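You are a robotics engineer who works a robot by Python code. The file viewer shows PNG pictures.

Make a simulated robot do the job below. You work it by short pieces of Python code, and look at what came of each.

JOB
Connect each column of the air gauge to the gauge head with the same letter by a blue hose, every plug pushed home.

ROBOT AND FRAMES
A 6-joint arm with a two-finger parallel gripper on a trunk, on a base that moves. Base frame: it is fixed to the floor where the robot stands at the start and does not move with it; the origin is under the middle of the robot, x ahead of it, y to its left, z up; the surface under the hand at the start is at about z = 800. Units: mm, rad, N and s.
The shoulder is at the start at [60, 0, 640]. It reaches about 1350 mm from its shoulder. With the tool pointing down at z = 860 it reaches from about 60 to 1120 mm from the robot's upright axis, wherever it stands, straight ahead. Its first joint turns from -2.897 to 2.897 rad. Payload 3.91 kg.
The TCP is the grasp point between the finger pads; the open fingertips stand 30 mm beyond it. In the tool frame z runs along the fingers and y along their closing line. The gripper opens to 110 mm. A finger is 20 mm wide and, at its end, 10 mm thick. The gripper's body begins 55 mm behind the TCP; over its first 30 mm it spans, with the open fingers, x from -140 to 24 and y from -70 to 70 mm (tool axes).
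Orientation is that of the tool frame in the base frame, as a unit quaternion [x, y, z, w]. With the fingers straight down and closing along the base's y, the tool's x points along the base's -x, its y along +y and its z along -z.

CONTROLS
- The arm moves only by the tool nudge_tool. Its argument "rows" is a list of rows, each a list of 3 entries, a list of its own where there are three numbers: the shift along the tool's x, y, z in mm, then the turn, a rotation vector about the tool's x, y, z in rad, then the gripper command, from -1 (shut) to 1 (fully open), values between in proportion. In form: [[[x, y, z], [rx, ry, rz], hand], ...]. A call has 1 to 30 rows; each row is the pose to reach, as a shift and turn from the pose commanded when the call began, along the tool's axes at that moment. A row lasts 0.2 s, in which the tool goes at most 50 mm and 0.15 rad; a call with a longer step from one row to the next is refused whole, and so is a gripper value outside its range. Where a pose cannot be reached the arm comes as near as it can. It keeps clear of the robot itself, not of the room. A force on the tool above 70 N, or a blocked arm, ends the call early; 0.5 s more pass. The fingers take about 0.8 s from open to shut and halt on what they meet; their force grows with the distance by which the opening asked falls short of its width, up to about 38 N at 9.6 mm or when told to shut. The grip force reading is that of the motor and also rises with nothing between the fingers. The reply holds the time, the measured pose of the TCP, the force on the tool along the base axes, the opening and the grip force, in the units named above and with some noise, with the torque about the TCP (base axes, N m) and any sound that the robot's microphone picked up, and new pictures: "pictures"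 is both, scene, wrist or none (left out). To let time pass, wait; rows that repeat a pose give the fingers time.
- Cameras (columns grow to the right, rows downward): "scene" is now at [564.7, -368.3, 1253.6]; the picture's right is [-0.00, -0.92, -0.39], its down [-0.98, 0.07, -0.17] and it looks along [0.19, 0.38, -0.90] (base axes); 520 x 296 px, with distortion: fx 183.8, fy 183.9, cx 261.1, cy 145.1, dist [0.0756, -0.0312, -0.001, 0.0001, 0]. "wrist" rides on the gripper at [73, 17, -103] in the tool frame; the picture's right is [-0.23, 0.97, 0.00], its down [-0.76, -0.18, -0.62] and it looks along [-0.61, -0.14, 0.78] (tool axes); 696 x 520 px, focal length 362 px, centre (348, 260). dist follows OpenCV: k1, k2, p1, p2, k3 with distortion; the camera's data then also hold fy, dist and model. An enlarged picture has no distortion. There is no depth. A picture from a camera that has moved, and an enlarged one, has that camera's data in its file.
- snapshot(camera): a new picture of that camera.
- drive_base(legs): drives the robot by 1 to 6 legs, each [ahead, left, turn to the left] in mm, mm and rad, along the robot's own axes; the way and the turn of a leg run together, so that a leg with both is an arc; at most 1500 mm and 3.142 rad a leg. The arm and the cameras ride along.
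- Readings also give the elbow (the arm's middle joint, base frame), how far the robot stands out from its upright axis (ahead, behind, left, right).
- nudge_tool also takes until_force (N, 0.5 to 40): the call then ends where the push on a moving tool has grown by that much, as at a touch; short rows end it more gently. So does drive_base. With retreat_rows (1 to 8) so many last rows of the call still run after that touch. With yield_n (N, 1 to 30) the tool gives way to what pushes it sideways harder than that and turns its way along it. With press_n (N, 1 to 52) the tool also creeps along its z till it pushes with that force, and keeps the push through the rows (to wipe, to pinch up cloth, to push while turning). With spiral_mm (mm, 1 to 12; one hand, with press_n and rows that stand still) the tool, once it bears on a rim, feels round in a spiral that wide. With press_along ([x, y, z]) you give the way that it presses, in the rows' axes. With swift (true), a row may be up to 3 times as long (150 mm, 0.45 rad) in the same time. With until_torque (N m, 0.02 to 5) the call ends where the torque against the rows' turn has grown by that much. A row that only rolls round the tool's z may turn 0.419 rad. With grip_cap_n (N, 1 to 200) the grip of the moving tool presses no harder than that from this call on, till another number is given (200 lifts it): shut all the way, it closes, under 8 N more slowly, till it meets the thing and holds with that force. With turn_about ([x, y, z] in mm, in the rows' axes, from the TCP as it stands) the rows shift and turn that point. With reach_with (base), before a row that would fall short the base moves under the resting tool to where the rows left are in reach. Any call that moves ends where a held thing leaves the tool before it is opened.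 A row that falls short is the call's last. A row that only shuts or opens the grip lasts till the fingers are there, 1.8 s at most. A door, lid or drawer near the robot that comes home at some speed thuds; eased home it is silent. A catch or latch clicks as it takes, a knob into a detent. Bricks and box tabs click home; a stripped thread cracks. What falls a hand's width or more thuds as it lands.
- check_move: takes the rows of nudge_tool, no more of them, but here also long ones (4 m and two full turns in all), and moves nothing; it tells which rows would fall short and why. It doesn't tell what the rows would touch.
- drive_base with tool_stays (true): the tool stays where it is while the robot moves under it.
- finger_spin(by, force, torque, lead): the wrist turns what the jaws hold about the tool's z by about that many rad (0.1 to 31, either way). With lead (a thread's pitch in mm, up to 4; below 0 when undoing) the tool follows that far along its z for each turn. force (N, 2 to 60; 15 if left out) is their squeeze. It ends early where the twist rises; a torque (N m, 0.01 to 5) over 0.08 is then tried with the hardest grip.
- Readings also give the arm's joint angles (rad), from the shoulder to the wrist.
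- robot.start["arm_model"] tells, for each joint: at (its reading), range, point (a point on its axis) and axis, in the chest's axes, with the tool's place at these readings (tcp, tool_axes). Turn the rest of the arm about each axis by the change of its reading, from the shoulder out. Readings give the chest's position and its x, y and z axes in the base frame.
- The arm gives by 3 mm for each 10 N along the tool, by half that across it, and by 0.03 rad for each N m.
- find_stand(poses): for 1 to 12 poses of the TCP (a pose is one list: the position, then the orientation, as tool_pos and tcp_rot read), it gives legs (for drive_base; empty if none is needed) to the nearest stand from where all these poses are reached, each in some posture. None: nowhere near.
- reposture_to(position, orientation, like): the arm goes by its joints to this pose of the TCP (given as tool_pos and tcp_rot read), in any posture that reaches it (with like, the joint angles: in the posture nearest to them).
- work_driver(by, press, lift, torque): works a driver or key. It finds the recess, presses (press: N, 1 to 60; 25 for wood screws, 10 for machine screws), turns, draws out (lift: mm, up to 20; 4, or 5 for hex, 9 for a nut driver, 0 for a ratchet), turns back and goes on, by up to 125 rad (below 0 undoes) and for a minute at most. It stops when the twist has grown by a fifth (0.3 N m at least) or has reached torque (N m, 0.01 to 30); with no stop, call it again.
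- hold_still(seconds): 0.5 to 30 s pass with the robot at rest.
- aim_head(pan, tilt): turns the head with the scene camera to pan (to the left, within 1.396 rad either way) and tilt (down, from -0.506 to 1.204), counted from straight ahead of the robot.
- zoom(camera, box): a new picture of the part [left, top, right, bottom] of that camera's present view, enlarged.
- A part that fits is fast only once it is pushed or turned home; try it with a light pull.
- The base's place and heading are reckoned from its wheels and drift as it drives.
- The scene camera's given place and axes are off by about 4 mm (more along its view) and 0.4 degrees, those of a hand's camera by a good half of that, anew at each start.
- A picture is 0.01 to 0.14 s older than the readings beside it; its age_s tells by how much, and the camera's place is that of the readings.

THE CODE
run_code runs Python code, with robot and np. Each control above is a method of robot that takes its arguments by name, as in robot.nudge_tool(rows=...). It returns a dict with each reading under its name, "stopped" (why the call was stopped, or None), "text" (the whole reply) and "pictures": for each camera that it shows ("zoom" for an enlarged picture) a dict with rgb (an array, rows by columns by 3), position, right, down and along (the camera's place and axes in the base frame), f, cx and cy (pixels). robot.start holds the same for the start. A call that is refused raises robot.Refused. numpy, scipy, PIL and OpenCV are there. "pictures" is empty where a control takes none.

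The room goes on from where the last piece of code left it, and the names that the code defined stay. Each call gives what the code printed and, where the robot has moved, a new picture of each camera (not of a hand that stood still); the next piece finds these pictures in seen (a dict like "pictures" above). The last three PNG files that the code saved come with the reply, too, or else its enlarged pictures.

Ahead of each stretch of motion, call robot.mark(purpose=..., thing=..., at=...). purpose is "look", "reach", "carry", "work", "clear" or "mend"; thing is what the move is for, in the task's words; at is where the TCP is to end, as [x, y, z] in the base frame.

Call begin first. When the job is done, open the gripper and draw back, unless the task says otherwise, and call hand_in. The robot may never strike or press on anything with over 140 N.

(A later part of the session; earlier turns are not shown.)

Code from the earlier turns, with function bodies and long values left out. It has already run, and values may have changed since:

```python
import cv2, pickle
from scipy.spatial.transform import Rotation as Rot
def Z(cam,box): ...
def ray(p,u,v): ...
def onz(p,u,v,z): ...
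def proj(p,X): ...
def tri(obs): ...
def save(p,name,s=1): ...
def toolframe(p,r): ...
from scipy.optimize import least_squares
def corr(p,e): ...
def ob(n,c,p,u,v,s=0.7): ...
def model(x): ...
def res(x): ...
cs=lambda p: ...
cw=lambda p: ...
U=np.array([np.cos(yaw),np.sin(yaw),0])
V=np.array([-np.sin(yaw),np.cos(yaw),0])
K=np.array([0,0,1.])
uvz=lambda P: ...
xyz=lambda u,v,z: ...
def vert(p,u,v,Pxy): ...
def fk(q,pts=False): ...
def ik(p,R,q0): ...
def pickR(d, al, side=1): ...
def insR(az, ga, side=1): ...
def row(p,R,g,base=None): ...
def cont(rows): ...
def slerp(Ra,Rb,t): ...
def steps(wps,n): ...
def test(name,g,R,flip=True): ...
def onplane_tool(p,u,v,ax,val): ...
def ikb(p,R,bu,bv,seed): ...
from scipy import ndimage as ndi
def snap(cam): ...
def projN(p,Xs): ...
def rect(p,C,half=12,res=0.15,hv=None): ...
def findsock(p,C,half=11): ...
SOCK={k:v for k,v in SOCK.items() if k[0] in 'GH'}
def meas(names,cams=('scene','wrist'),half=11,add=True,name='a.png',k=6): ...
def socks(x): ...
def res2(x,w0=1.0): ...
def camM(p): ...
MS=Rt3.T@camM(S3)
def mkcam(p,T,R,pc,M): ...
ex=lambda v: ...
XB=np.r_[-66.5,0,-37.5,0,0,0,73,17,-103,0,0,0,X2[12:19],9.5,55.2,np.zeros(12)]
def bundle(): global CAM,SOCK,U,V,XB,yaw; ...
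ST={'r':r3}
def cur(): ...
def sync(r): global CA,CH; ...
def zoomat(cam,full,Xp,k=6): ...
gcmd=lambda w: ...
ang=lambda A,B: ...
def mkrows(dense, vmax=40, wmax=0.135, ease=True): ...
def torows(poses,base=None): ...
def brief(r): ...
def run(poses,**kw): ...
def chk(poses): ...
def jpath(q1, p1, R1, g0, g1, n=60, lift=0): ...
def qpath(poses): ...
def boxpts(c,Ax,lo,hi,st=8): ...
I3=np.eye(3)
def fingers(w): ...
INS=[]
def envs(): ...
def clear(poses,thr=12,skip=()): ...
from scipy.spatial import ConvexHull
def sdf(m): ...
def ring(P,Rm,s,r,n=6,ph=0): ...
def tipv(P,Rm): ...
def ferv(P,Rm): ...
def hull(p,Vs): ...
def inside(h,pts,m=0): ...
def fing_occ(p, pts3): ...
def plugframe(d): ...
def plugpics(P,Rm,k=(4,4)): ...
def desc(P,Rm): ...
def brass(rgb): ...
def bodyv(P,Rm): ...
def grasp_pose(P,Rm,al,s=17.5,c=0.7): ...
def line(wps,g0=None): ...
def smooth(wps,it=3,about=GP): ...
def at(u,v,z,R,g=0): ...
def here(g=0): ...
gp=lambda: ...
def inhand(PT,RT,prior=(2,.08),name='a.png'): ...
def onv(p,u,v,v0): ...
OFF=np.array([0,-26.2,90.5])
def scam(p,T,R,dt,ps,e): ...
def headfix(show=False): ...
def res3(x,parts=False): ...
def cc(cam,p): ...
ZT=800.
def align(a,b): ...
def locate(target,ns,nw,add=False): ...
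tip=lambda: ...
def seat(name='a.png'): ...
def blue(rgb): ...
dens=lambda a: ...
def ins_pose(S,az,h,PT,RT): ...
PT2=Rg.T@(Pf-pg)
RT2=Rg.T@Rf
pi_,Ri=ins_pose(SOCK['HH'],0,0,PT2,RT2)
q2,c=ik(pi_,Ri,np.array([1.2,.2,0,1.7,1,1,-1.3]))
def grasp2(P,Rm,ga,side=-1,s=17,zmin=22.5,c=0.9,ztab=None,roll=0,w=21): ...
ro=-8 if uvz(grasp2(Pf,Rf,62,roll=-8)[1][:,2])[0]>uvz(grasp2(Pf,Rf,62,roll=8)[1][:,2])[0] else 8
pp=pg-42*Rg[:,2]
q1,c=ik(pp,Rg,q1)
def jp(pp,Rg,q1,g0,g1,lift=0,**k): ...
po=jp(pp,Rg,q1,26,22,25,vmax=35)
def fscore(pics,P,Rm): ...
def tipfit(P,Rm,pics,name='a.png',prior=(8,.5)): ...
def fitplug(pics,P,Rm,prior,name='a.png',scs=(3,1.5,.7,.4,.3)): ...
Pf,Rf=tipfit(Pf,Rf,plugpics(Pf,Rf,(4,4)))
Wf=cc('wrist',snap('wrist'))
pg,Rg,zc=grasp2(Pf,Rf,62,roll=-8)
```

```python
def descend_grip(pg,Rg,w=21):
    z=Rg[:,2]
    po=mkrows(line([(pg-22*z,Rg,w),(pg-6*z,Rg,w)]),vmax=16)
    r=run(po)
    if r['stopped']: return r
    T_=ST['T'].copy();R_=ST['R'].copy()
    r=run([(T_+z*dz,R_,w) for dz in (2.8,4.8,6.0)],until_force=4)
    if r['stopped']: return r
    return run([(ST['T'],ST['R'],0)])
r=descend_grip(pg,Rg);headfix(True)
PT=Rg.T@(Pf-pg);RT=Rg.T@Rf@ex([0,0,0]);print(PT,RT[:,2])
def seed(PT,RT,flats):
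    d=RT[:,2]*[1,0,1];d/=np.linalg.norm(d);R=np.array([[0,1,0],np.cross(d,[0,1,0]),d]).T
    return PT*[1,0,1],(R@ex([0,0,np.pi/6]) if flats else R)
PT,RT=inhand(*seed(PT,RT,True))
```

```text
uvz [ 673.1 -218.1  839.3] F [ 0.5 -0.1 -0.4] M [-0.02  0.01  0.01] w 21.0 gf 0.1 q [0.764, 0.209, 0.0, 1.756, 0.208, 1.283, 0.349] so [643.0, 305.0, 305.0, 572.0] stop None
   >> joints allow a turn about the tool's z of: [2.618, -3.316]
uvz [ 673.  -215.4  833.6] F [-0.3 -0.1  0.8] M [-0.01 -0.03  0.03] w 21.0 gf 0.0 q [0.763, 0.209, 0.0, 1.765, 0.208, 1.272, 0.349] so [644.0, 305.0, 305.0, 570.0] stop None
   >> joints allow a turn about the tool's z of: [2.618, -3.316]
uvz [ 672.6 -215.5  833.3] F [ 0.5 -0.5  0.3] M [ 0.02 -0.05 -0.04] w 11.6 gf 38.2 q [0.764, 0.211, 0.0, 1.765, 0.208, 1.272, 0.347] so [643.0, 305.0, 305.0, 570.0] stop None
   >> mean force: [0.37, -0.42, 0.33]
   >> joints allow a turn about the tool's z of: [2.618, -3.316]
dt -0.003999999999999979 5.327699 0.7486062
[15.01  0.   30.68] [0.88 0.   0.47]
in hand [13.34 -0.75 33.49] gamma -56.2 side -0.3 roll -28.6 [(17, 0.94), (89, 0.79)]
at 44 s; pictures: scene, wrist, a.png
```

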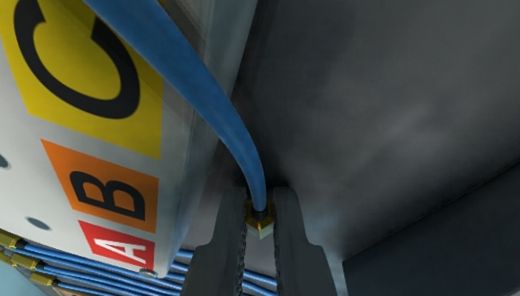

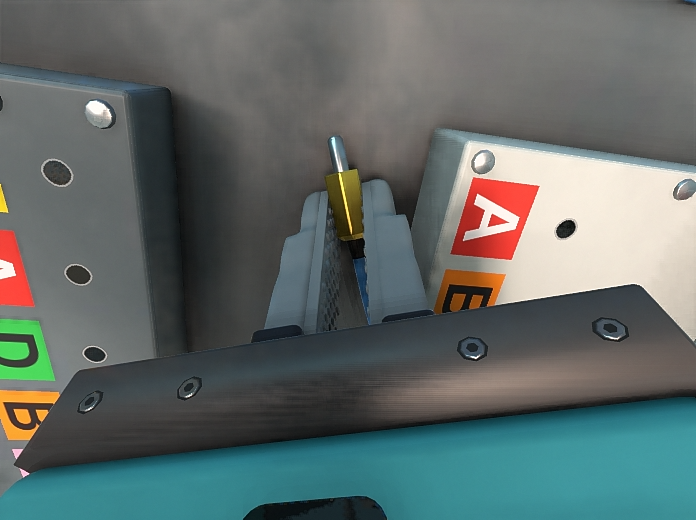

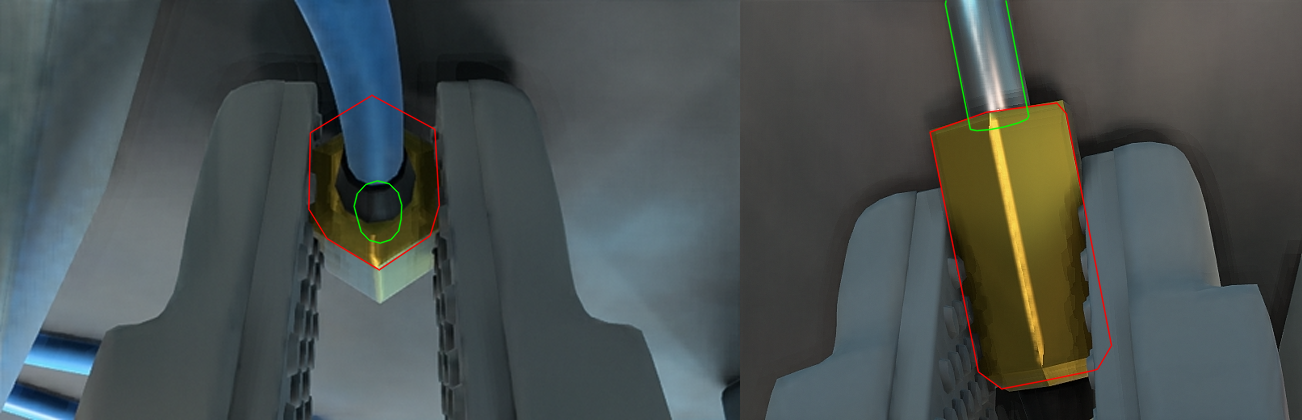

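```python
from scipy.optimize import minimize
def edges(p,P,Rm):
    c=Rm.T@(p['position']-P);E=[];a=np.arange(7)*np.pi/3;r=7.35
    vx=np.c_[r*np.cos(a),r*np.sin(a)];nm=np.c_[np.cos(a+np.pi/6),np.sin(a+np.pi/6)]
    vis=[(c[:2]-vx[i])@nm[i]>0 for i in range(6)]
    for i in range(6):
        if vis[i] or vis[i-1]: E.append(([*vx[i],-.5],[*vx[i],-23.3],1. if vis[i]!=vis[i-1] else .6,'b'))
        if vis[i] or c[2]>0: E.append(([*vx[i],0],[*vx[i+1],0],1.5,'b'))
        if vis[i] or c[2]<-45: E.append(([*vx[i],-23.8],[*vx[i+1],-23.8],1.,'b'))
    t=np.array([-c[1],c[0]])/np.hypot(c[0],c[1])
    for s in (1,-1): E.append(([*(3*s*t),1],[*(3*s*t),12],1.,'t'))
    view=c/np.linalg.norm(c)
    if abs(view[2])<.6: E.append(([*(1.3*t),14],[*(-1.3*t),14],2.,'t'))
    pts=[];dr=[];wt=[];ty=[]
    for a_,b_,w,k in E:
        a_=np.array(a_,float);b_=np.array(b_,float);l=np.linalg.norm(np.diff(projN(p,P+np.array([a_,b_])@Rm.T),axis=0));n=max(int(l/4),1)
        for j in range(n): pts.append(a_+(b_-a_)*(j+.5)/n);dr.append((b_-a_)/np.linalg.norm(b_-a_));wt.append(w);ty.append(k=='t')
    pts,dr,wt,ty=map(np.array,(pts,dr,wt,ty));W=P+pts@Rm.T;uv=projN(p,W);h,w=p['rgb'].shape[:2]
    ok=(uv[:,0]>4)&(uv[:,0]<w-5)&(uv[:,1]>4)&(uv[:,1]<h-5)&~fing_occ(p,W)
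    if c[2]<-26: ok&=~inside(hull(p,ferv(P,Rm)),uv,3)
    if c[2]>0: ok&=ty|~inside(hull(p,tipv(P,Rm)),uv,3)
    else: ok&=~ty|~inside(hull(p,bodyv(P,Rm)),uv,3)
    tn=projN(p,W+dr@Rm.T*.2)-uv;tn/=np.linalg.norm(tn,axis=1)[:,None]
    return pts[ok],np.c_[-tn[:,1],tn[:,0]][ok],wt[ok]
def grads(p,s):
    key=('g',s)
    if key not in p:
        sg=s*p['f']/np.linalg.norm(p['position']-p['_c']);g=cv2.GaussianBlur(np.sqrt(p['rgb'].astype(np.float32)+4)*16,(0,0),max(sg,.7));p[key]=(np.gradient(g,axis=1)*max(sg,.7),np.gradient(g,axis=0)*max(sg,.7))
    return p[key]
def efit(pics,P,Rm,sig,name='a.png',scales=(.6,.3,.12),axes=None):
    # sig: prior widths of the shift (along axes) and of the turn (plug axes)
    axes=I3 if axes is None else axes;x=np.zeros(6);sig=np.array(sig,float);unit=np.minimum(sig,[.6,.6,.6,.04,.04,.12])
    pose=lambda x:(P+axes@x[:3],Rm@ex(x[3:]))
    for p in pics: p.setdefault('_c',P.copy())
    for s in scales:
        Ed=[edges(p,*pose(x)) for p in pics]
        def sc(y,parts=False):
            x=y*unit;Pn,Rn=pose(x);o=[]
            for p,(pts,nm,wt) in zip(pics,Ed):
                if len(pts)==0: o.append(0);continue
                uv=projN(p,Pn+pts@Rn.T).astype(np.float32)[None];gx,gy=grads(p,s)
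                a=cv2.remap(gx,uv[...,0],uv[...,1],cv2.INTER_LINEAR)[0]*nm[:,:1]+cv2.remap(gy,uv[...,0],uv[...,1],cv2.INTER_LINEAR)[0]*nm[:,1:]
                o.append(float((np.sqrt(np.minimum(np.linalg.norm(a,axis=1),25))*wt).sum()/(wt.sum()+15)))
            return o if parts else -sum(o)+0.03*np.sum((x/sig)**2)
        y=x/unit;st=min(1,s/.4)
        for rep in range(2):
            res=minimize(sc,y,method='Nelder-Mead',options=dict(initial_simplex=np.vstack([y,y+np.eye(6)*st*(1,-.6)[rep]]),maxfev=300,xatol=.02,fatol=1e-4));y=res.x
        x=y*unit
    Pn,Rn=pose(x)
    if name:
        ims=[]
        for p in pics:
            k=420/p['rgb'].shape[0];im=cv2.resize(p['rgb'],None,fx=k,fy=k,interpolation=cv2.INTER_CUBIC)[:420]
            for u,v in projN(p,Pn+edges(p,Pn,Rn)[0]@Rn.T): cv2.circle(im,(int(((u+.5)*k-.5)*8),int(((v+.5)*k-.5)*8)),7,(255,0,0),-1,cv2.LINE_AA,3)
            ims.append(im)
        save(np.hstack(ims),name)
    return Pn,Rn,-res.fun,np.round(sc(y,True),2)
def inhand(PT,RT,name='a.png',k=(3,4),multi=True):
    P=ST['T']+ST['R']@PT;Rm=ST['R']@RT;pics=plugpics(P,Rm,k);sig=[2,.4,2,.1,.1,.2];best=None
    for dg,dz in ([(0,0),(.06,0),(-.06,0),(0,1),(0,-1)] if multi else [(0,0)]):
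        o=efit(pics,P+dz*ST['R'][:,2],ex(ST['R'][:,1]*dg)@Rm,sig,None,axes=ST['R'])
        if best is None or o[2]>best[2]: best=o
    P,Rm,s,m=efit(pics,best[0],best[1],sig,name,scales=(.12,),axes=ST['R'])
    PT2=ST['R'].T@(P-ST['T']);RT2=ST['R'].T@Rm;d=RT2[:,2]
    print('in hand',PT2.round(2),'gamma',round(np.degrees(np.arctan2(-d[0],d[2])),1),'side',round(np.degrees(np.arcsin(d[1])),1),'roll',round(np.degrees(np.arcsin(RT2[1,1])),1),m)
    return PT2,RT2
import time;t=time.time()
PT,RT=inhand(*seed(Rg.T@(Pf-pg),Rg.T@Rf,True));print(time.time()-t)
```

```text
in hand [13.68 -0.53 33.92] gamma -60.7 side -0.0 roll -32.9 [2.68 3.26]
6.5214879512786865
at 44 s; pictures: a.png
```

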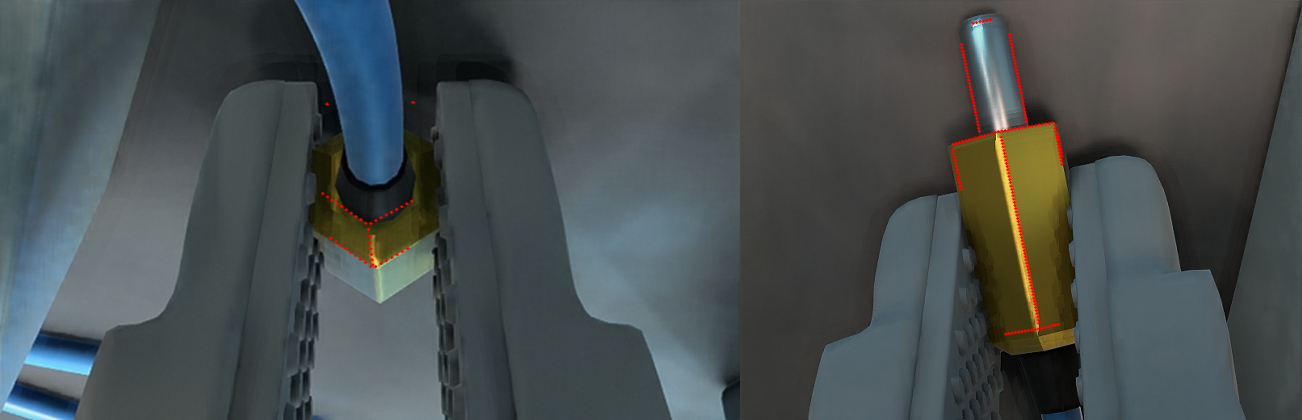

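```python
P0,R0_=seed(Rg.T@(Pf-pg),Rg.T@Rf,True)
pics=plugpics(ST['T']+ST['R']@P0,ST['R']@R0_,(3,4))
def mp(i,u,v):
    p=pics[i];k=420/p['rgb'].shape[0];off=0 if i==0 else 740
    return (p,(u-off+.5)/k-.5,(v+.5)/k-.5)
tool=lambda X_:ST['R'].T@(X_-ST['T'])
a,e1=tri([mp(0,379,302),mp(1,997,134)]);b,e2=tri([mp(0,375.5,266),mp(1,1036,330)])
a,b=tool(a),tool(b);d=(a-b)/np.linalg.norm(a-b);print(a,b,e1,e2,np.linalg.norm(a-b),np.degrees(np.arctan2(d[0],d[2])))
n=np.array([d[2],0,-d[0]]);print('front centre',a-7.35*n,'expected',P0)
```

```text
[18.57 -0.53 23.9 ] [-1.57 -0.57 12.79] [0.4355144999521354, 0.435514499951982] [0.36210723079160095, 0.36210723079179075] 23.00276595944185 61.10104778547841
front centre [15.02 -0.53 30.34] expected [15.01  0.   30.68]
at 44 s; pictures: 316_zoom.png, 318_zoom.png
```

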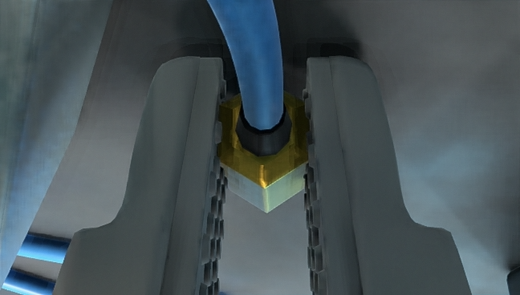

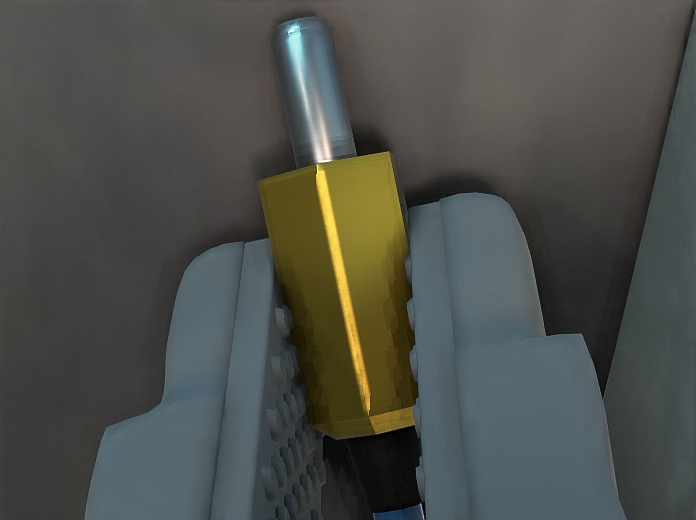

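```python
def inhand(PT,RT,name='a.png',k=(3,4),sp=.7):
    P=ST['T']+ST['R']@PT;Rm=ST['R']@RT;pics=plugpics(P,Rm,k);sig=[sp,.4,sp,.03,.03,.15]
    P,Rm,s,m=efit(pics,P,Rm,sig,name,scales=(.3,.15),axes=ST['R'])
    PT2=ST['R'].T@(P-ST['T']);RT2=ST['R'].T@Rm;d=RT2[:,2]
    print('in hand',PT2.round(2),'gamma',round(np.degrees(np.arctan2(-d[0],d[2])),1),'side',round(np.degrees(np.arcsin(d[1])),1),'roll',round(np.degrees(np.arcsin(RT2[1,1])),1),m)
    return PT2,RT2
PT,RT=inhand(P0,R0_)
PT,RT=np.array([15.0,-.2,30.4]),seed(PT,np.array([[0,0,np.sin(1.07)],[0,0,0],[0,0,np.cos(1.07)]]),True)[1]
ph,Rh=ins_pose(SOCK['HH']+[0,0,0],0,26,PT,RT)
g0=gp();Rn=ST['R']
wp=[here(),at(g0[0]-4,g0[1],g0[2]+75,Rn),at(600,-275,935,slerp(Rn,Rh,.55)),at(560,-410,930,Rh),(ph+[0,0,25],Rh,0),(ph,Rh,0)]
po=mkrows(smooth(wp),vmax=25,wmax=.12);clear(po[1:]+[(ph-[0,0,26],Rh,12)],15);chk(po)
robot.mark(purpose='carry',thing='hose from column H to gauge head H',at=(ph-[0,0,26]).round().tolist())
r=run(po);headfix(True)
```

```text
in hand [15.27 -0.69 30.24] gamma -61.0 side 0.1 roll -29.7 [2.83 3.07]
clearance: {'fing-hblock': (4.6, 20), 'fing-pins': (14.7, 20)}
21 rows: every row is in reach
uvz [ 565.3 -471.2  891.9] F [ 0.4  0.7 -0.3] M [-0.02  0.04 -0.01] w 11.6 gf 37.8 q [1.255, 0.29, 0.0, 1.744, 1.223, 1.093, -1.873] so [498.0, 305.0, 305.0, 756.0] stop None
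   >> joints allow a turn about the tool's z of: [4.887, -1.047]
dt 0.01140000000000006 2.6187005 0.6011479
at 49 s; pictures: scene, wrist, a.png
```

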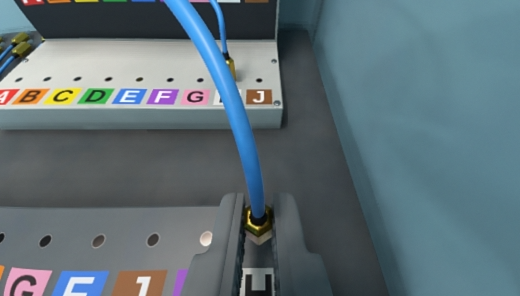

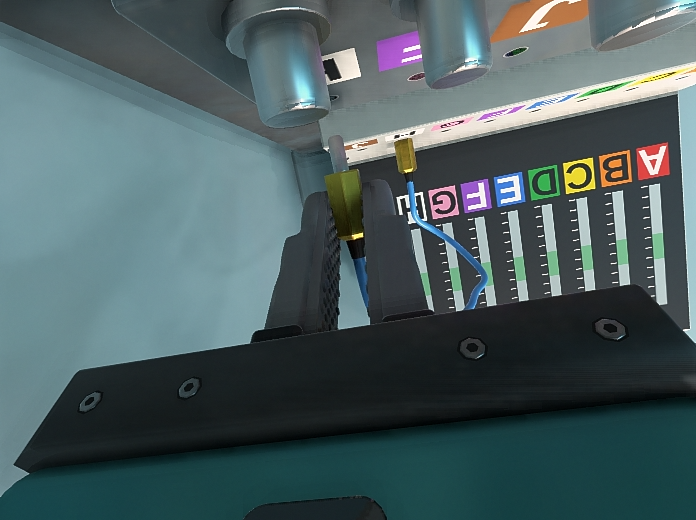

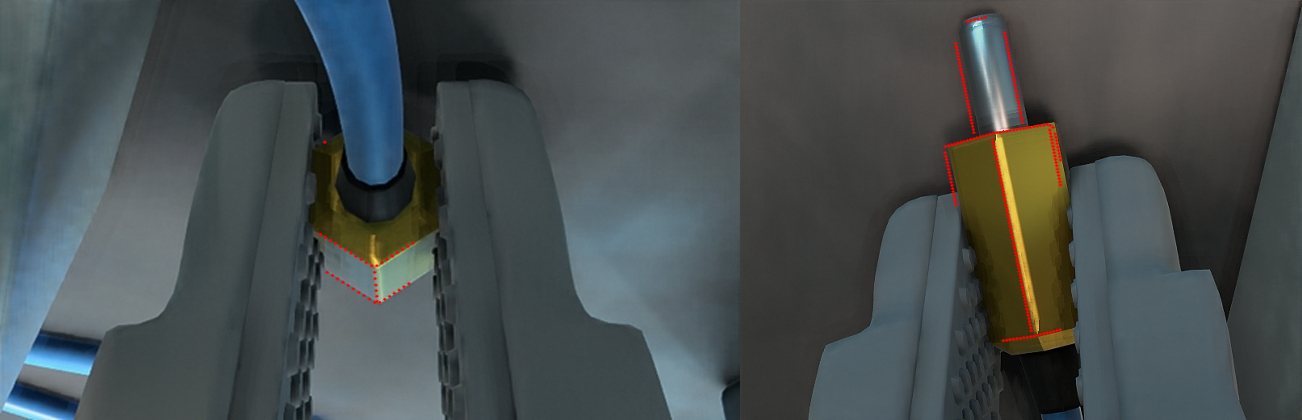

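```python
def scam(p,T,R,dt,ps,e):
    dt,dp=dt if isinstance(dt,tuple) else (dt,0.)
    M=ex([dp,0,0])@MS@ex([dt,0,0]);return mkcam(p,T,R,ps+(M-MS)@OFF,M@ex(e))
def headfix(show=False):
    w=ST['r']['grip_width'];full=snap('scene')
    f0=scam(full,np.zeros(3),I3,0,XB[0:3],XB[3:6]);c=proj(f0,[-9.5,0,29.7])
    bw=max(87,(w+30)*2.3);z=Z('scene',[c[0]-bw/2,c[1]-bw*296/520/2,c[0]+bw/2,c[1]+bw*296/520/2])
    g=cv2.GaussianBlur(np.sqrt(z['rgb'].astype(np.float32))*16,(0,0),0.8);gy=np.linalg.norm(np.gradient(g,axis=0),axis=2);gx=np.linalg.norm(np.gradient(g,axis=1),axis=2)
    d0=-0.0002-0.0125*(ST['R'].T@K)[0]
    ds=d0+np.arange(-0.006,0.006,0.0002);sc=[]
    pts=np.array([[-9.5,s*(w/2+o),29.75] for s in (1,-1) for o in np.arange(2.0,4.3,.25)])
    for d in ds:
        uv=projN(scam(z,np.zeros(3),I3,d,XB[0:3],XB[3:6]),pts);sc.append(np.sqrt(ndi.map_coordinates(gy,[uv[:,1],uv[:,0]],order=1)).mean())
    dt=float(ds[np.argmax(sc)])
    # pan: mirror symmetry of the two fingers' outlines
    ps=np.arange(-0.01,0.01,0.0002);s2=[];yy,zz=np.meshgrid(np.arange(w/2+.3,w/2+11,.1),np.arange(22,29,.5))
    for dp in ps:
        cm=scam(z,np.zeros(3),I3,(dt,dp),XB[0:3],XB[3:6]);o=[]
        for s in (1,-1):
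            uv=projN(cm,np.stack([np.full(yy.shape,-9.8),s*yy,zz],-1));o.append(np.sqrt(ndi.map_coordinates(gx,[uv[...,1],uv[...,0]],order=1)).ravel())
        s2.append(np.corrcoef(*o)[0,1])
    ST['dt']=(dt,float(ps[np.argmax(s2)]))
    if show: print('dt',np.round(ST['dt'],4).tolist(),'pred',round(d0,4),round(max(sc),1),round(np.median(sc),1),round(max(s2),2),'g_y',round((ST['R'].T@K)[1],2))
    ST['fz']=z
headfix(True);save(ST['fz'],'c.png')
Sx=locate('HH',['HF','HJ','HE','HG'],['HH','HF','HJ','HE'])
PT,RT=inhand(PT,RT)
print('tip-socket',uvz(tip()-Sx),'axis',uvz(ST['R']@RT[:,2]).round(3).tolist())
```

```text
dt [0.0114, -0.0016] pred 0.0108 2.4 0.6 0.74 g_y -0.0
socket offset [1.32 0.53 0.19] [ 1.1 -0.1  4.2] res mm [-0.22  0.03 -0.16  0.01  0.13 -0.01  0.01 -0.1  -0.29  0.07]
in hand [15.21 -0.03 30.47] gamma -60.6 side 0.1 roll -29.3 [3.49 3.4 ]
tip-socket [-0.34 -0.89 14.08] axis [0.013, -0.003, -1.0]
at 49 s; pictures: c.png, b.png, a.png
```

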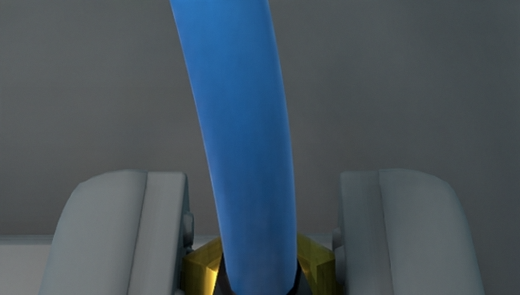

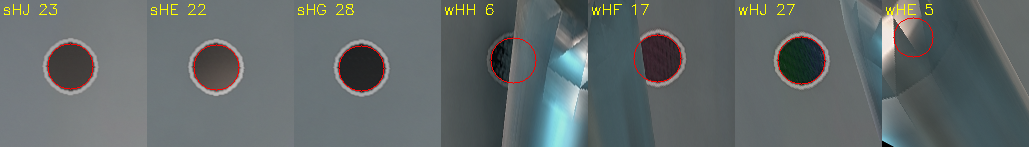

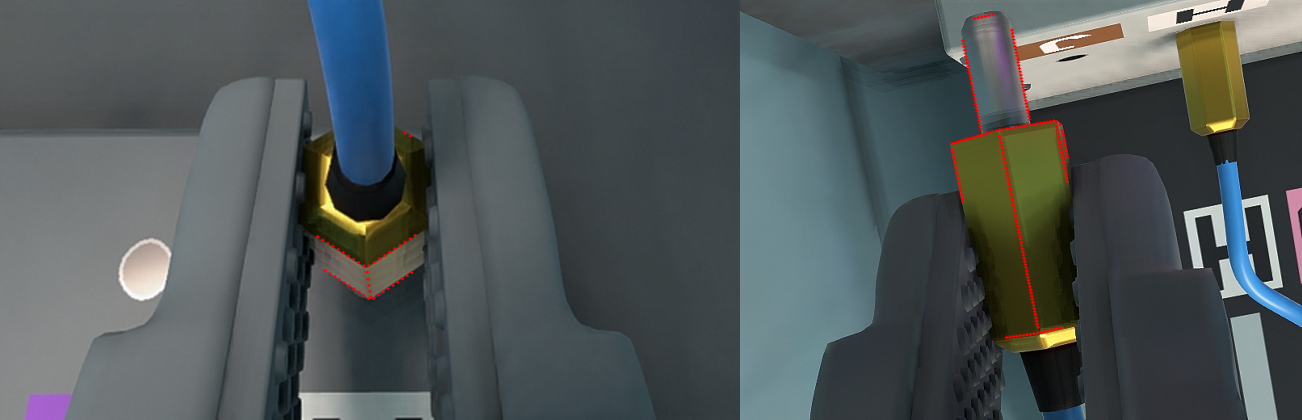

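```python
Sx=locate('HH',['HF','HJ','HE','HG','HB'],['HJ'],add=True);bundle();headfix()
Sx=locate('HH',['HF','HJ','HE','HG'],['HF','HJ']);PT,RT=inhand(PT,RT,None)
print('tip-socket',uvz(tip()-Sx),'axis',uvz(ST['R']@RT[:,2]).round(3).tolist())
def enter(Sx,az,name):
    p0,R=ins_pose(Sx,az,0,PT,RT);h0=(ST['T']-p0)[2]
    robot.mark(purpose='work',thing=name,at=p0.round().tolist())
    hs=[h for h in (h0-3,h0-6,h0-9) if h>18.5]+[17.5,15.5,13.5,11,8.5,6]
    r=run([(p0+K*h,R,0) for h in hs],until_force=6);return r
def push(hnow=6,to=-6):
    T_=ST['T'].copy();R_=ST['R'].copy();hd=R_[:,2]*[1,1,0];hd/=np.linalg.norm(hd);n=int(np.ceil((hnow-to)/2))
    r=run([(T_-K*dz+hd*0.1*max(0,dz-(hnow-3.5)),R_,0) for dz in np.linspace(0,hnow-to,n+1)[1:]],until_force=32)
    print('moved',uvz(ST['T']-T_));return r
def seatw(name='a.png'):
    ims=[]
    for cam,k in (('scene',4),('wrist',5)):
        z=zoomat(cam,snap(cam),ST['T']+ST['R']@PT,k);s=420/z['rgb'].shape[0];ims.append(cv2.resize(z['rgb'],None,fx=s,fy=s,interpolation=cv2.INTER_CUBIC)[:420])
    save(np.hstack(ims),name)
r=enter(Sx,0,'plug into gauge head H')
if not r['stopped']: r=push()
seatw()
```

```text
socket offset [1.32 0.54 0.05] [ 2.2 -0.3  4.1] res mm [-0.19  0.04 -0.15  0.01  0.1  -0.03 -0.28 -0.02]
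x [-66.6667, -2.1917, -38.7327, 0.0047, -0.0055, 0.0061, 74.3295, 16.1214, -101.3963, 0.0027, -0.0001, 0.0008, 691.6932, -440.3672, 529.2024, -416.7663, 835.8345, -0.1448, 33.8853, 9.4773, 55.4185, 1.8387, 0.0916, -0.7333, 0.0002, 0.0011, 0.0041, -0.85, -2.2653, -1.8181, -1.3791, -1.3779, -1.9153]
sd [0.284, 0.177, 0.273, 0.001, 0.001, 0.001, 0.317, 0.197, 0.458, 0.001, 0.001, 0.001, 1.016, 0.951, 0.914, 0.916, 1.057, 0.001, 0.113, 0.108, 0.196]
rms [1.17 0.2  0.62 0.66 0.48 0.74 0.68]
view 0 [ 1.  -0.7  1.3] [-0.4  0.8 -0.3]
view 1 [ 0.1  0.1 -1. ] [1.1 0.7 1.5]
view 2 [ 0.5 -0.8 -0.7] [0.2 2.3 0.8]
view 3 [-1.   1.7  1.1] [-2.4  0.4 -0.7]
view 4 [-0.7 -0.3  0. ] [-0.5  0.1 -1.1]
GA [ 747.98 -200.44  835.83] GJ [ 747.98 -471.53  835.83] HC [ 583.79 -200.53  835.83]
socket offset [0.51 0.22 0.09] [ 1.  -0.1  0.4] res mm [-0.12 -0.   -0.03  0.01  0.07  0.03  0.11 -0.13 -0.2   0.14]
in hand [15.25 -0.05 30.39] gamma -60.6 side -0.0 roll -29.4 [3.54 3.4 ]
tip-socket [-0.11 -0.77 14.01] axis [0.012, -0.004, -1.0]
uvz [ 564.6 -471.5  868.6] F [-1.5 -2.4  3.6] M [-0.09  0.02 -0.07] w 11.6 gf 38.1 q [1.253, 0.302, 0.0, 1.766, 1.23, 1.075, -1.902] so [498.0, 305.0, 305.0, 756.0] stop None
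   >> joints allow a turn about the tool's z of: [4.887, -1.047]
uvz [ 565.  -473.   863.5] F [ 0.9 -6.7 18.2] M [-0.16 -0.31 -0.08] w 11.6 gf 37.9 q [1.255, 0.309, 0.0, 1.772, 1.243, 1.075, -1.922] so [498.0, 305.0, 305.0, 757.0] stop None
   >> joints allow a turn about the tool's z of: [4.887, -1.047]
   >> heard: snap
moved [ 0.43 -1.55 -5.1 ]
at 53 s; pictures: scene, wrist, b.png, a.png
```

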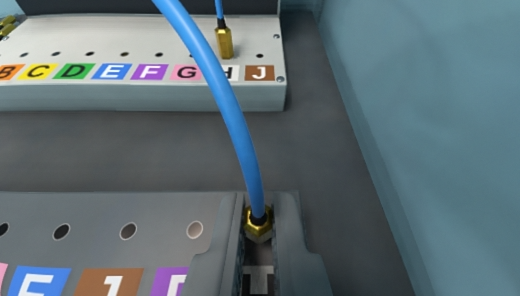

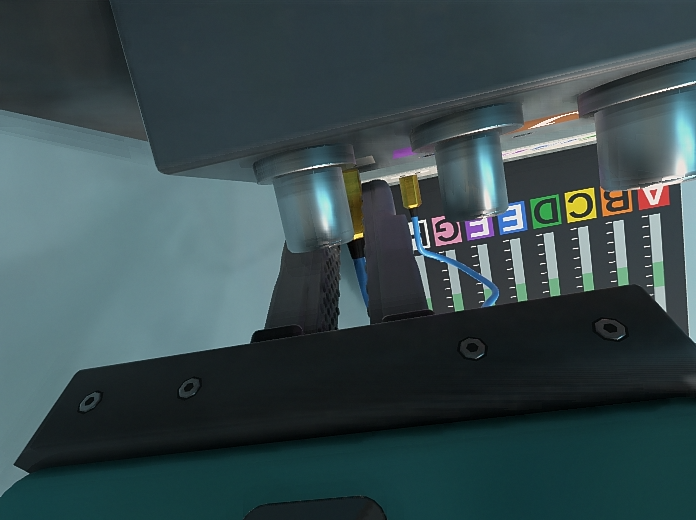

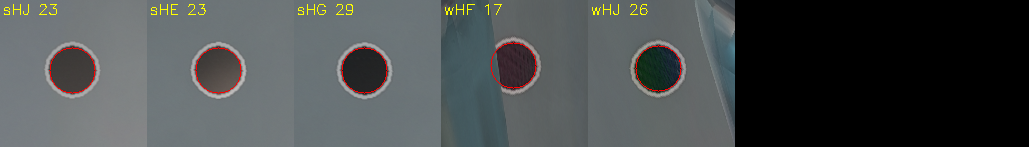

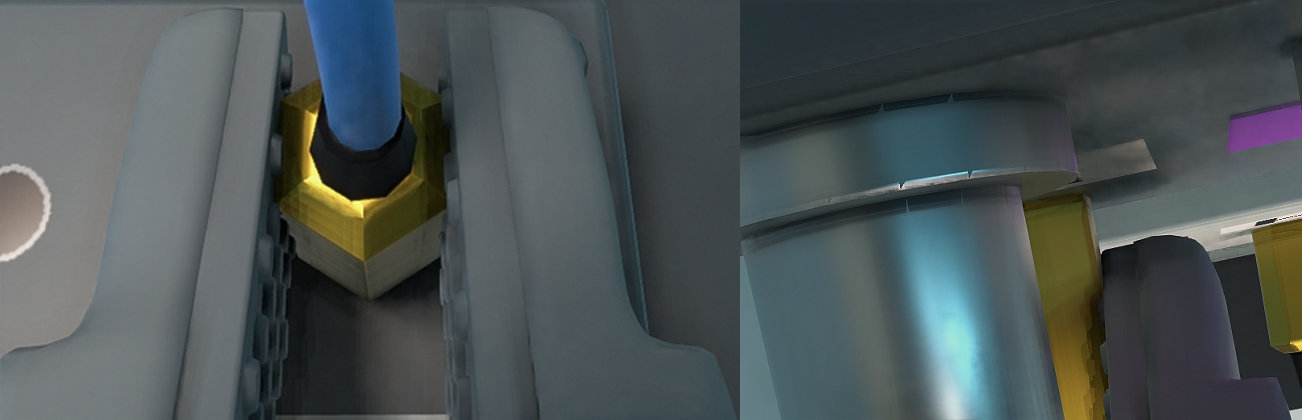

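```python
def pull(up):
    T_=ST['T'].copy();R_=ST['R'].copy();hd=R_[:,2]*[1,1,0];hd/=np.linalg.norm(hd)
    r=run([(T_-0.9*hd*f+K*up*f,R_,0) for f in (.55,1,1)]);m=(ST['T']-T_)[2];print('rose',round(m,2));return r,m
def release(name,back=45,up=30,side=0,w=20,w2=26):
    T_=ST['T']-K*1.0;R_=ST['R'].copy();pe=T_-(back+25)*R_[:,2]+up*K+side*V
    robot.mark(purpose='clear',thing=name,at=pe.round().tolist())
    po=[(T_,R_,w),(T_,R_,w)]+mkrows(smooth([(T_,R_,w),(T_-back*R_[:,2],R_,w),(pe,R_,w2)]),vmax=24)
    return run(po)
r,m=pull(8)
if m<1 and r['wrist_force'][2]<-1:
    INS.append('HH');r=release('plug in gauge head H',up=60,side=40)
```

```text
uvz [ 565.6 -473.2  863.8] F [-1.5 -3.5 -2.2] M [-0.13  0.09 -0.03] w 11.6 gf 37.3 q [1.251, 0.305, 0.0, 1.768, 1.223, 1.073, -1.904] so [498.0, 305.0, 305.0, 757.0] stop None
   >> joints allow a turn about the tool's z of: [4.887, -1.047]
rose 0.3
uvz [ 504.7 -430.5  957.2] F [-0.2  0.5 -0.2] M [0.   0.   0.02] w 24.7 gf 0.0 q [1.319, 0.161, 0.0, 1.784, 1.155, 1.178, -1.798] so [438.0, 305.0, 305.0, 709.0] stop None
   >> joints allow a turn about the tool's z of: [4.712, -1.222]
at 56 s; pictures: scene, wrist
```

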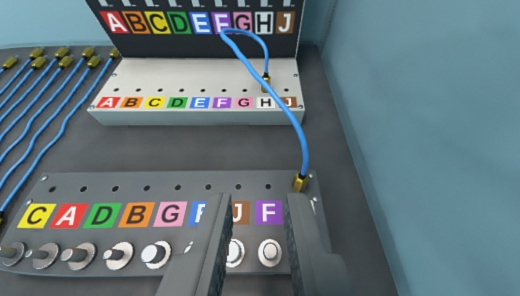

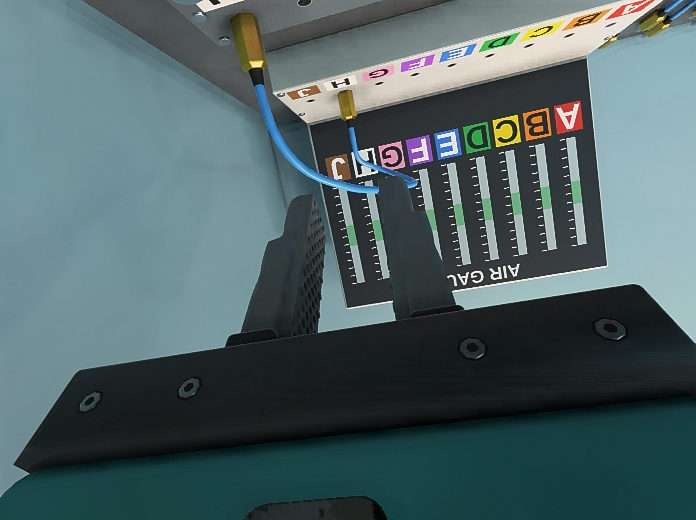

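```python
headfix(True)
Wf=cc('wrist',snap('wrist'));Sf=cc('scene',snap('scene'))
def trace(sp,wpx):
    W=dens(np.array(wpx,float));out=[]
    for u,v in sp:
        c=[(tri([(Sf,u,v),(Wf,a,b)])) for a,b in W];k=np.argmin([e[0] for _,e in c]);out.append(uvz(c[k][0]).round(0).tolist()+[round(c[k][1][0],1)])
    return out
print(trace([(267,72),(267,55),(260,38),(245,32),(225,31)],[(350,125),(354,145),(358,160),(380,170),(400,177),(415,184)]))
print(trace([(229,41),(250,66),(275,96),(295,122),(305,148),(305,168)],[(415,184),(375,190),(345,186),(315,174),(288,152),(270,122),(259,88)]))
HOSE=[(-146.5+28.3*i,(497.5,531.5)[i%2]) for i in range(8)]+[(107,501)]
for i in range(1,9):
    v,u=HOSE[i];Rm=plugframe(-U);pg,Rg=grasp_pose(xyz(u,v,806.5),Rm,48)
    q1,c=ik(pg+K*45,Rg,np.array([.5,.2,0,1.9,-.3,1.8,2.7]))
    po=jp(pg+K*45,Rg,q1,25,23,60)+[(pg,Rg,23)];print(i,q1.round(2),end=' ');chk(po)
```

```text
dt [0.0107, -0.0012] pred 0.0107 2.3 0.7 0.73 g_y 0.0
[[760.0, -440.0, 863.0, 0.2], [768.0, -440.0, 885.0, 0.0], [779.0, -430.0, 903.0, 0.1], [765.0, -411.0, 917.0, 0.1], [733.0, -391.0, 933.0, 0.0]]
[[708.0, -398.0, 935.0, 0.1], [664.0, -422.0, 934.0, 0.1], [630.0, -444.0, 928.0, 0.0], [612.0, -461.0, 914.0, 0.1], [598.0, -472.0, 895.0, 0.0], [582.0, -471.0, 887.0, 0.0]]
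1 [ 0.54  0.17  0.    1.88 -0.41  1.84  2.64] 35 rows: every row is in reach
2 [ 0.53  0.1   0.    1.96 -0.4   1.83  2.66] 35 rows: every row is in reach
3 [ 0.46  0.12  0.    1.93 -0.36  1.85  2.71] 35 rows: every row is in reach
4 [ 0.45  0.05  0.    2.01 -0.34  1.85  2.73] 36 rows: every row is in reach
5 [ 0.38  0.09  0.    1.98 -0.29  1.87  2.79] 36 rows: would fall short: row 17 (row 17: the arm would meet the robot's body; short by 4.0 mm and 0.07 rad; another posture of the arm reaches the last pose; with reach_with the robot looks for a place from which the rows are in reach)
6 [ 0.36  0.02  0.    2.05 -0.28  1.86  2.82] 36 rows: would fall short: row 17 (row 17: the arm would meet the robot's body; short by 5.0 mm and 0.087 rad; another posture of the arm reaches the last pose; with reach_with the robot looks for a place from which the rows are in reach)
7 [ 0.29  0.06  0.    2.01 -0.23  1.88  2.87] 36 rows: would fall short: row 17, 18 (row 17: the arm would meet the robot's body; short by 9.0 mm and 0.209 rad; no clear posture reaches the last pose from here; it does with the base 100.0 mm ahead and 0.0 to the left; it does with the tool turned by [0.105, -0.209, -0.14] rad about the base axes; with reach_with the robot looks for a place from which the rows are in reach)
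8 [ 0.21 -0.01  0.    2.09 -0.16  1.89  2.95] 37 rows: would fall short: row 18, 19 (row 18: the arm would meet the robot's body; short by 16.0 mm and 0.332 rad; no clear posture reaches the last pose from here; it does with the base 71.0 mm ahead and 71.0 to the left; it does with the tool turned by [0.105, -0.209, -0.14] rad about the base axes; with reach_with the robot looks for a place from which the rows are in reach)
at 56 s; pictures: scene, wrist, 381_zoom.png
```

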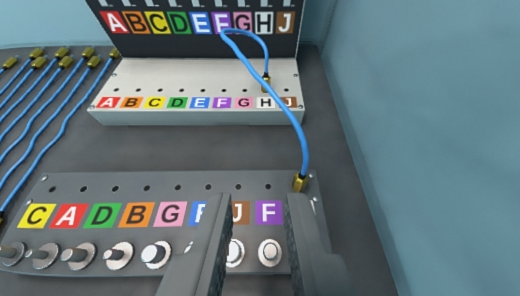

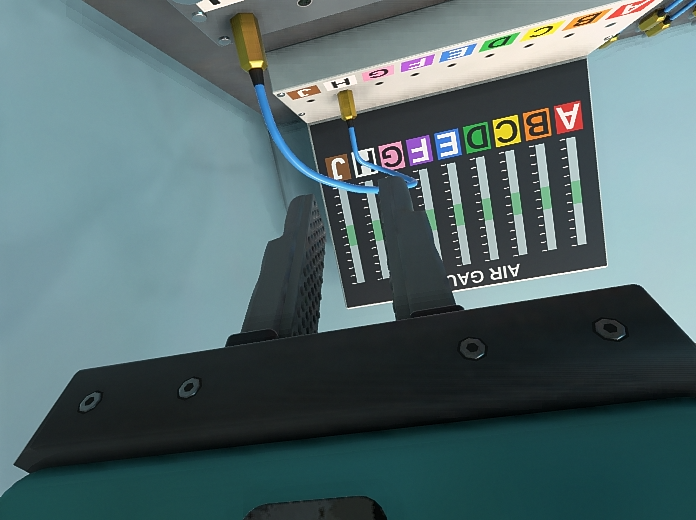

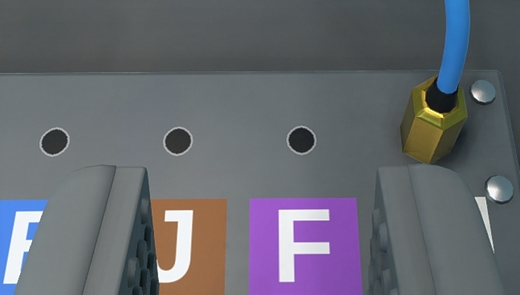

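```python
def to_hose(i,al=48,lift=60):
    v,u=HOSE[i];Rm=plugframe(-U if i<8 else -U+0.06*V);P=xyz(u,v,806.5);pg,Rg=grasp_pose(P,Rm,al)
    q1,c=ik(pg+K*40,Rg,np.array([.5,.2,0,1.9,-.3,1.8,2.7]))
    po=jp(pg+K*40,Rg,q1,ST['r']['grip_width'],23,lift,wmax=.146);clear(po,20);chk(po)
    robot.mark(purpose='reach',thing='front plug of blue hose %d'%(i+1),at=pg.round().tolist())
    r=run(po);headfix(True)
    pics=plugpics(P,Rm,(4,4));P,Rm,m=fitplug(pics,P,Rm,(5,.05),None);desc(P,Rm)
    P,Rm,s,m=efit(pics,P,Rm,[1,1,1,.02,.03,.05],'a.png',scales=(.3,.15));desc(P,Rm);print(m)
    return P,Rm
P_,Rm=to_hose(1)
```

```text
clearance: {'fing-hblock': (18.1, 21)}
32 rows: every row is in reach
uvz [ 563.1 -119.8  868.8] F [-0.2 -0.2 -0.9] M [ 0.01 -0.01  0.  ] w 24.0 gf 0.0 q [0.546, 0.162, 0.0, 1.883, -0.415, 1.833, 2.641] so [686.0, 305.0, 305.0, 402.0] stop None
   >> joints allow a turn about the tool's z of: [0.0, -5.236]
dt [0.0031, 0.0016] pred 0.0091 1.9 0.7 0.79 g_y -0.0
plug front [ 531.8  -117.72  805.69] az 179.9 pitch 0.8 roll -2.6
plug front [ 531.86 -117.68  805.54] az -179.8 pitch 1.1 roll -2.4
[2.75 2.79]
at 63 s; pictures: scene, wrist, a.png
```

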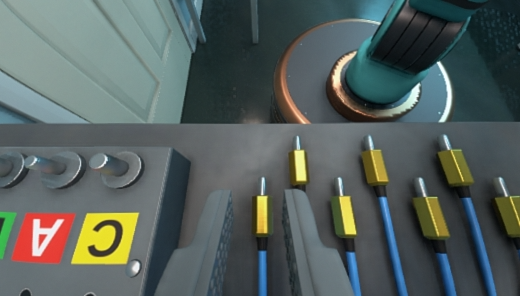

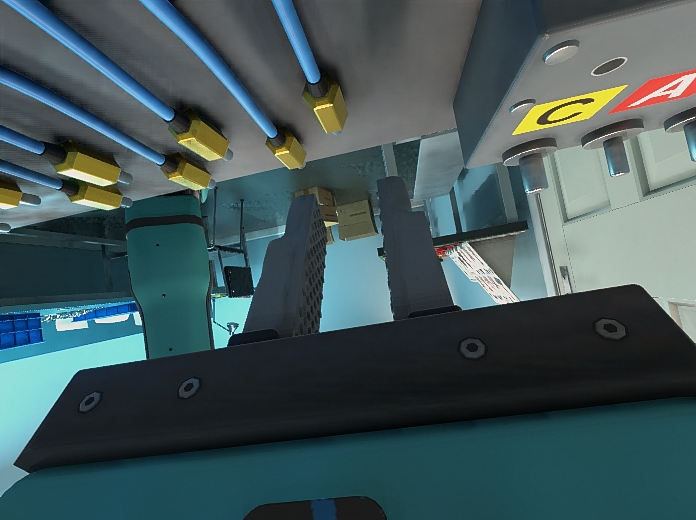

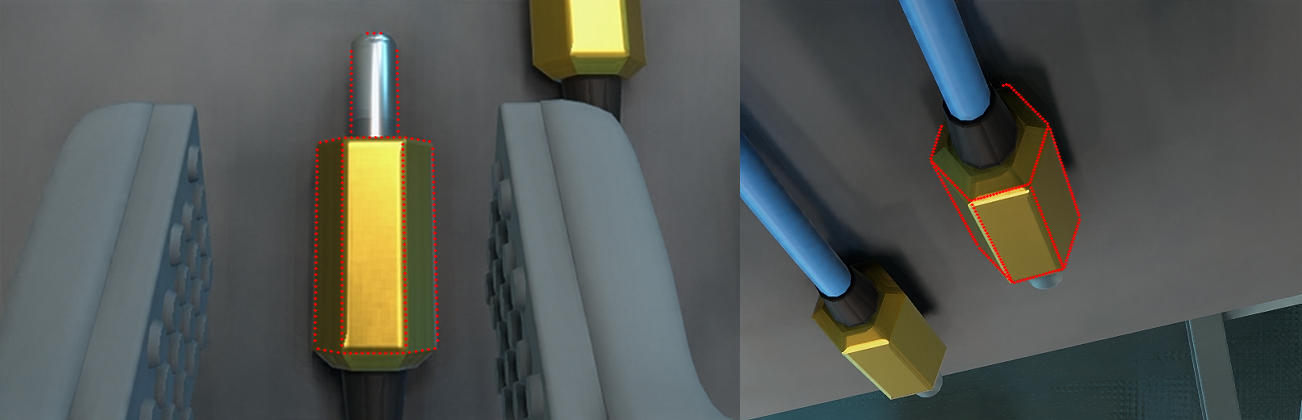

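```python
import inspect
def headfix(show=False):
    w=ST['r']['grip_width'];full=snap('scene')
    f0=scam(full,np.zeros(3),I3,0,XB[0:3],XB[3:6]);c=proj(f0,[-9.5,0,29.7])
    bw=max(87,(w+30)*2.3);z=Z('scene',[c[0]-bw/2,c[1]-bw*296/520/2,c[0]+bw/2,c[1]+bw*296/520/2])
    g=cv2.GaussianBlur(np.sqrt(z['rgb'].astype(np.float32))*16,(0,0),0.8);gy=np.linalg.norm(np.gradient(g,axis=0),axis=2);gx=np.linalg.norm(np.gradient(g,axis=1),axis=2)
    ds=np.arange(-0.016,0.018,0.0002);sc=[]
    pts=np.array([[-9.5,s*(w/2+o),29.75] for s in (1,-1) for o in np.arange(2.0,4.3,.25)])
    for d in ds:
        uv=projN(scam(z,np.zeros(3),I3,d,XB[0:3],XB[3:6]),pts);e=ndi.map_coordinates(gy,[uv[:,1],uv[:,0]],order=1).reshape(2,-1);sc.append(np.sqrt(np.prod(np.sqrt(e).mean(1))))
    dt=float(ds[np.argmax(sc)])
    ps=np.arange(-0.01,0.01,0.0002);s2=[];yy,zz=np.meshgrid(np.arange(w/2+.3,w/2+11,.1),np.arange(22,29,.5))
    for dp in ps:
        cm=scam(z,np.zeros(3),I3,(dt,dp),XB[0:3],XB[3:6]);o=[]
        for s in (1,-1):
            uv=projN(cm,np.stack([np.full(yy.shape,-9.8),s*yy,zz],-1));o.append(np.sqrt(ndi.map_coordinates(gx,[uv[...,1],uv[...,0]],order=1)).ravel())
        s2.append(np.corrcoef(*o)[0,1])
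    ST['dt']=(dt,float(ps[np.argmax(s2)]))
    if show: print('dt',np.round(ST['dt'],4).tolist(),round(max(sc),1),round(np.median(sc),1),round(max(s2),2))
    ST['fz']=z
headfix(True)
P_,Rm,s,m=efit(plugpics(P_,Rm,(4,4)),P_,Rm,[1,1,1,.02,.03,.05],None,scales=(.3,.15));desc(P_,Rm)
def grip_at(pg,Rg,w,dirn):
    po=mkrows(line([(pg-20*dirn,Rg,w),(pg-5*dirn,Rg,w)]),vmax=14)[:-1]+[(pg-4*dirn,Rg,w),(pg-1.2*dirn,Rg,w),(pg,Rg,w),(pg,Rg,w),(pg,Rg,0)]
    return run(po)
def flat(Rm):
    return plugframe(Rm[:,2]*[1,1,0])
Pm=P_-17.5*Rm[:,2];Rm=flat(Rm);P_=Pm+17.5*Rm[:,2]
pg,Rg=grasp_pose(P_,Rm,48);print(uvz(pg-ST['T']))
r=grip_at(pg,Rg,23,-K)
PT,RT=seed(Rg.T@(P_-pg),Rg.T@Rm,False)
```

```text
dt [0.0018, 0.0014] 3.1 0.9 0.77
plug front [ 532.28 -117.68  805.7 ] az 179.8 pitch -0.5 roll -3.4
[  2.31   2.05 -41.15]
uvz [ 564.2 -117.9  827.1] F [-0.3 -0.1  2.3] M [-0.01  0.01  0.02] w 13.5 gf 38.3 q [0.543, 0.19, 0.0, 1.929, -0.403, 1.761, 2.674] so [687.0, 305.0, 305.0, 397.0] stop None
   >> mean force: [0.15, -0.61, 1.0]
   >> joints allow a turn about the tool's z of: [0.175, -5.585]
at 65 s; pictures: scene, wrist, 405_zoom.png, 407_zoom.png, 409_zoom.png
```

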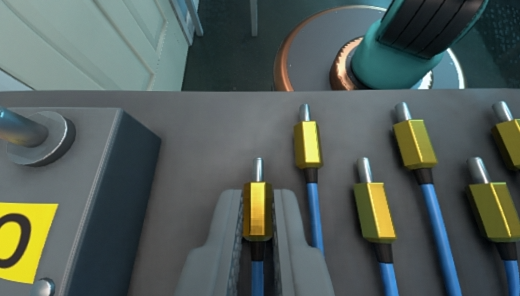

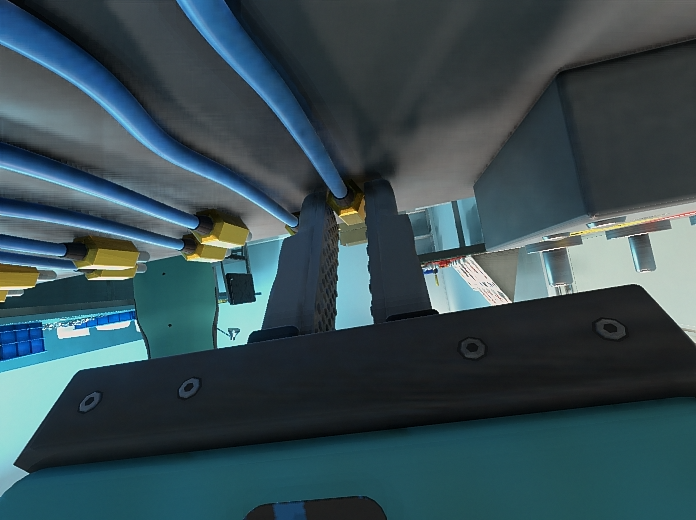

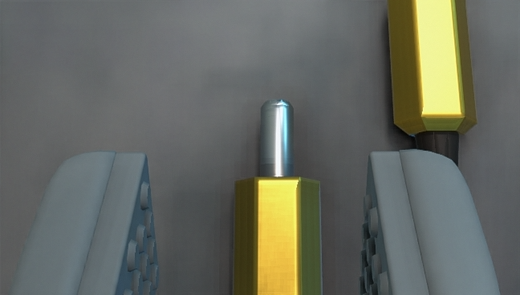

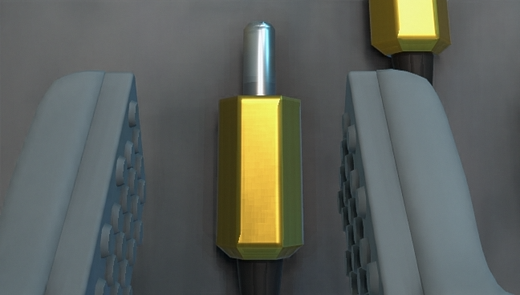

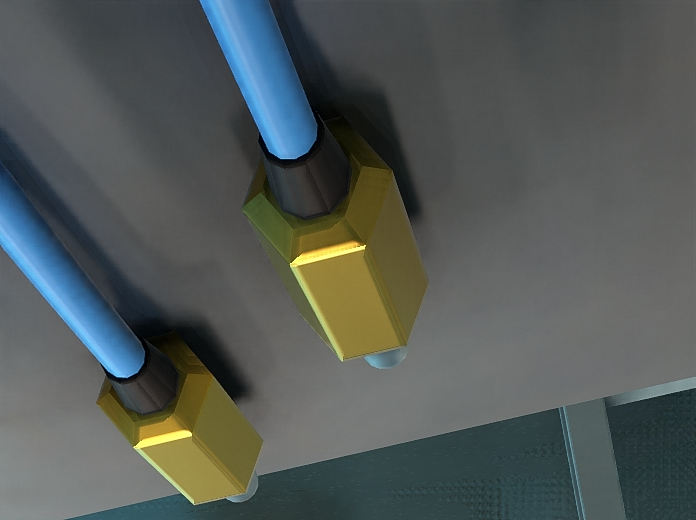

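```python
def carry1(name,az,mid,h=26,top=(580,1072)):
    ph,Rh=ins_pose(SOCK[name],az,h,PT,RT);g0=gp();Rn=ST['R'];R1=ins_pose(SOCK[name],0,h,PT,RT)[1]
    wp=[here(),at(g0[0],g0[1],g0[2]+70,Rn),at(g0[0]+25,g0[1]-3,960,slerp(Rn,R1,.55)),at(top[0],g0[1]-8,top[1],R1),at(top[0],g0[1]-25,top[1]+4,R1)]
    wp+=[at(u,v,z,slerp(R1,Rh,f)) for u,v,z,f in mid]+[(ph,Rh,0)]
    po=mkrows(smooth(wp),vmax=26,wmax=.12);clear(po[1:]+[(ph-K*h,Rh,13.5)],10);chk(po)
    return po,ph,Rh
po,ph,Rh=carry1('GJ',-25,[(605,-290,1045,.3),(640,-450,985,.8),(690,-471,980,1),(748,-471,975,1),(748,-471,925,1)])
clear([(ph-K*26,Rh,20)],10)
print(qpath(po)[::4].round(2))
```

```text
clearance: {'fing-gbase': (4.1, 36), 'fing-plugGH': (0.9, 36)}
37 rows: every row is in reach
clearance: {'fing-gbase': (4.1, 0), 'fing-plugGH': (-1.1, 0)}
[[ 0.54  0.19  0.    1.91 -0.41  1.78  2.66]
 [ 0.58  0.05  0.    1.82 -0.29  1.71  2.58]
 [ 0.68 -0.09  0.    1.83 -0.04  1.45  2.46]
 [ 0.82 -0.21  0.    1.86  0.32  1.22  2.25]
 [ 0.96 -0.22  0.    1.85  0.65  1.11  2.02]
 [ 1.03 -0.08  0.    1.76  0.65  1.06  2.02]
 [ 1.06  0.06  0.    1.67  0.64  0.97  2.06]
 [ 1.05  0.21  0.    1.56  0.59  0.86  2.2 ]
 [ 0.95  0.3   0.    1.47  0.5   0.76  2.37]
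 [ 0.95  0.33  0.    1.58  0.58  0.65  2.27]]
at 65 s; pictures: scene, wrist
```

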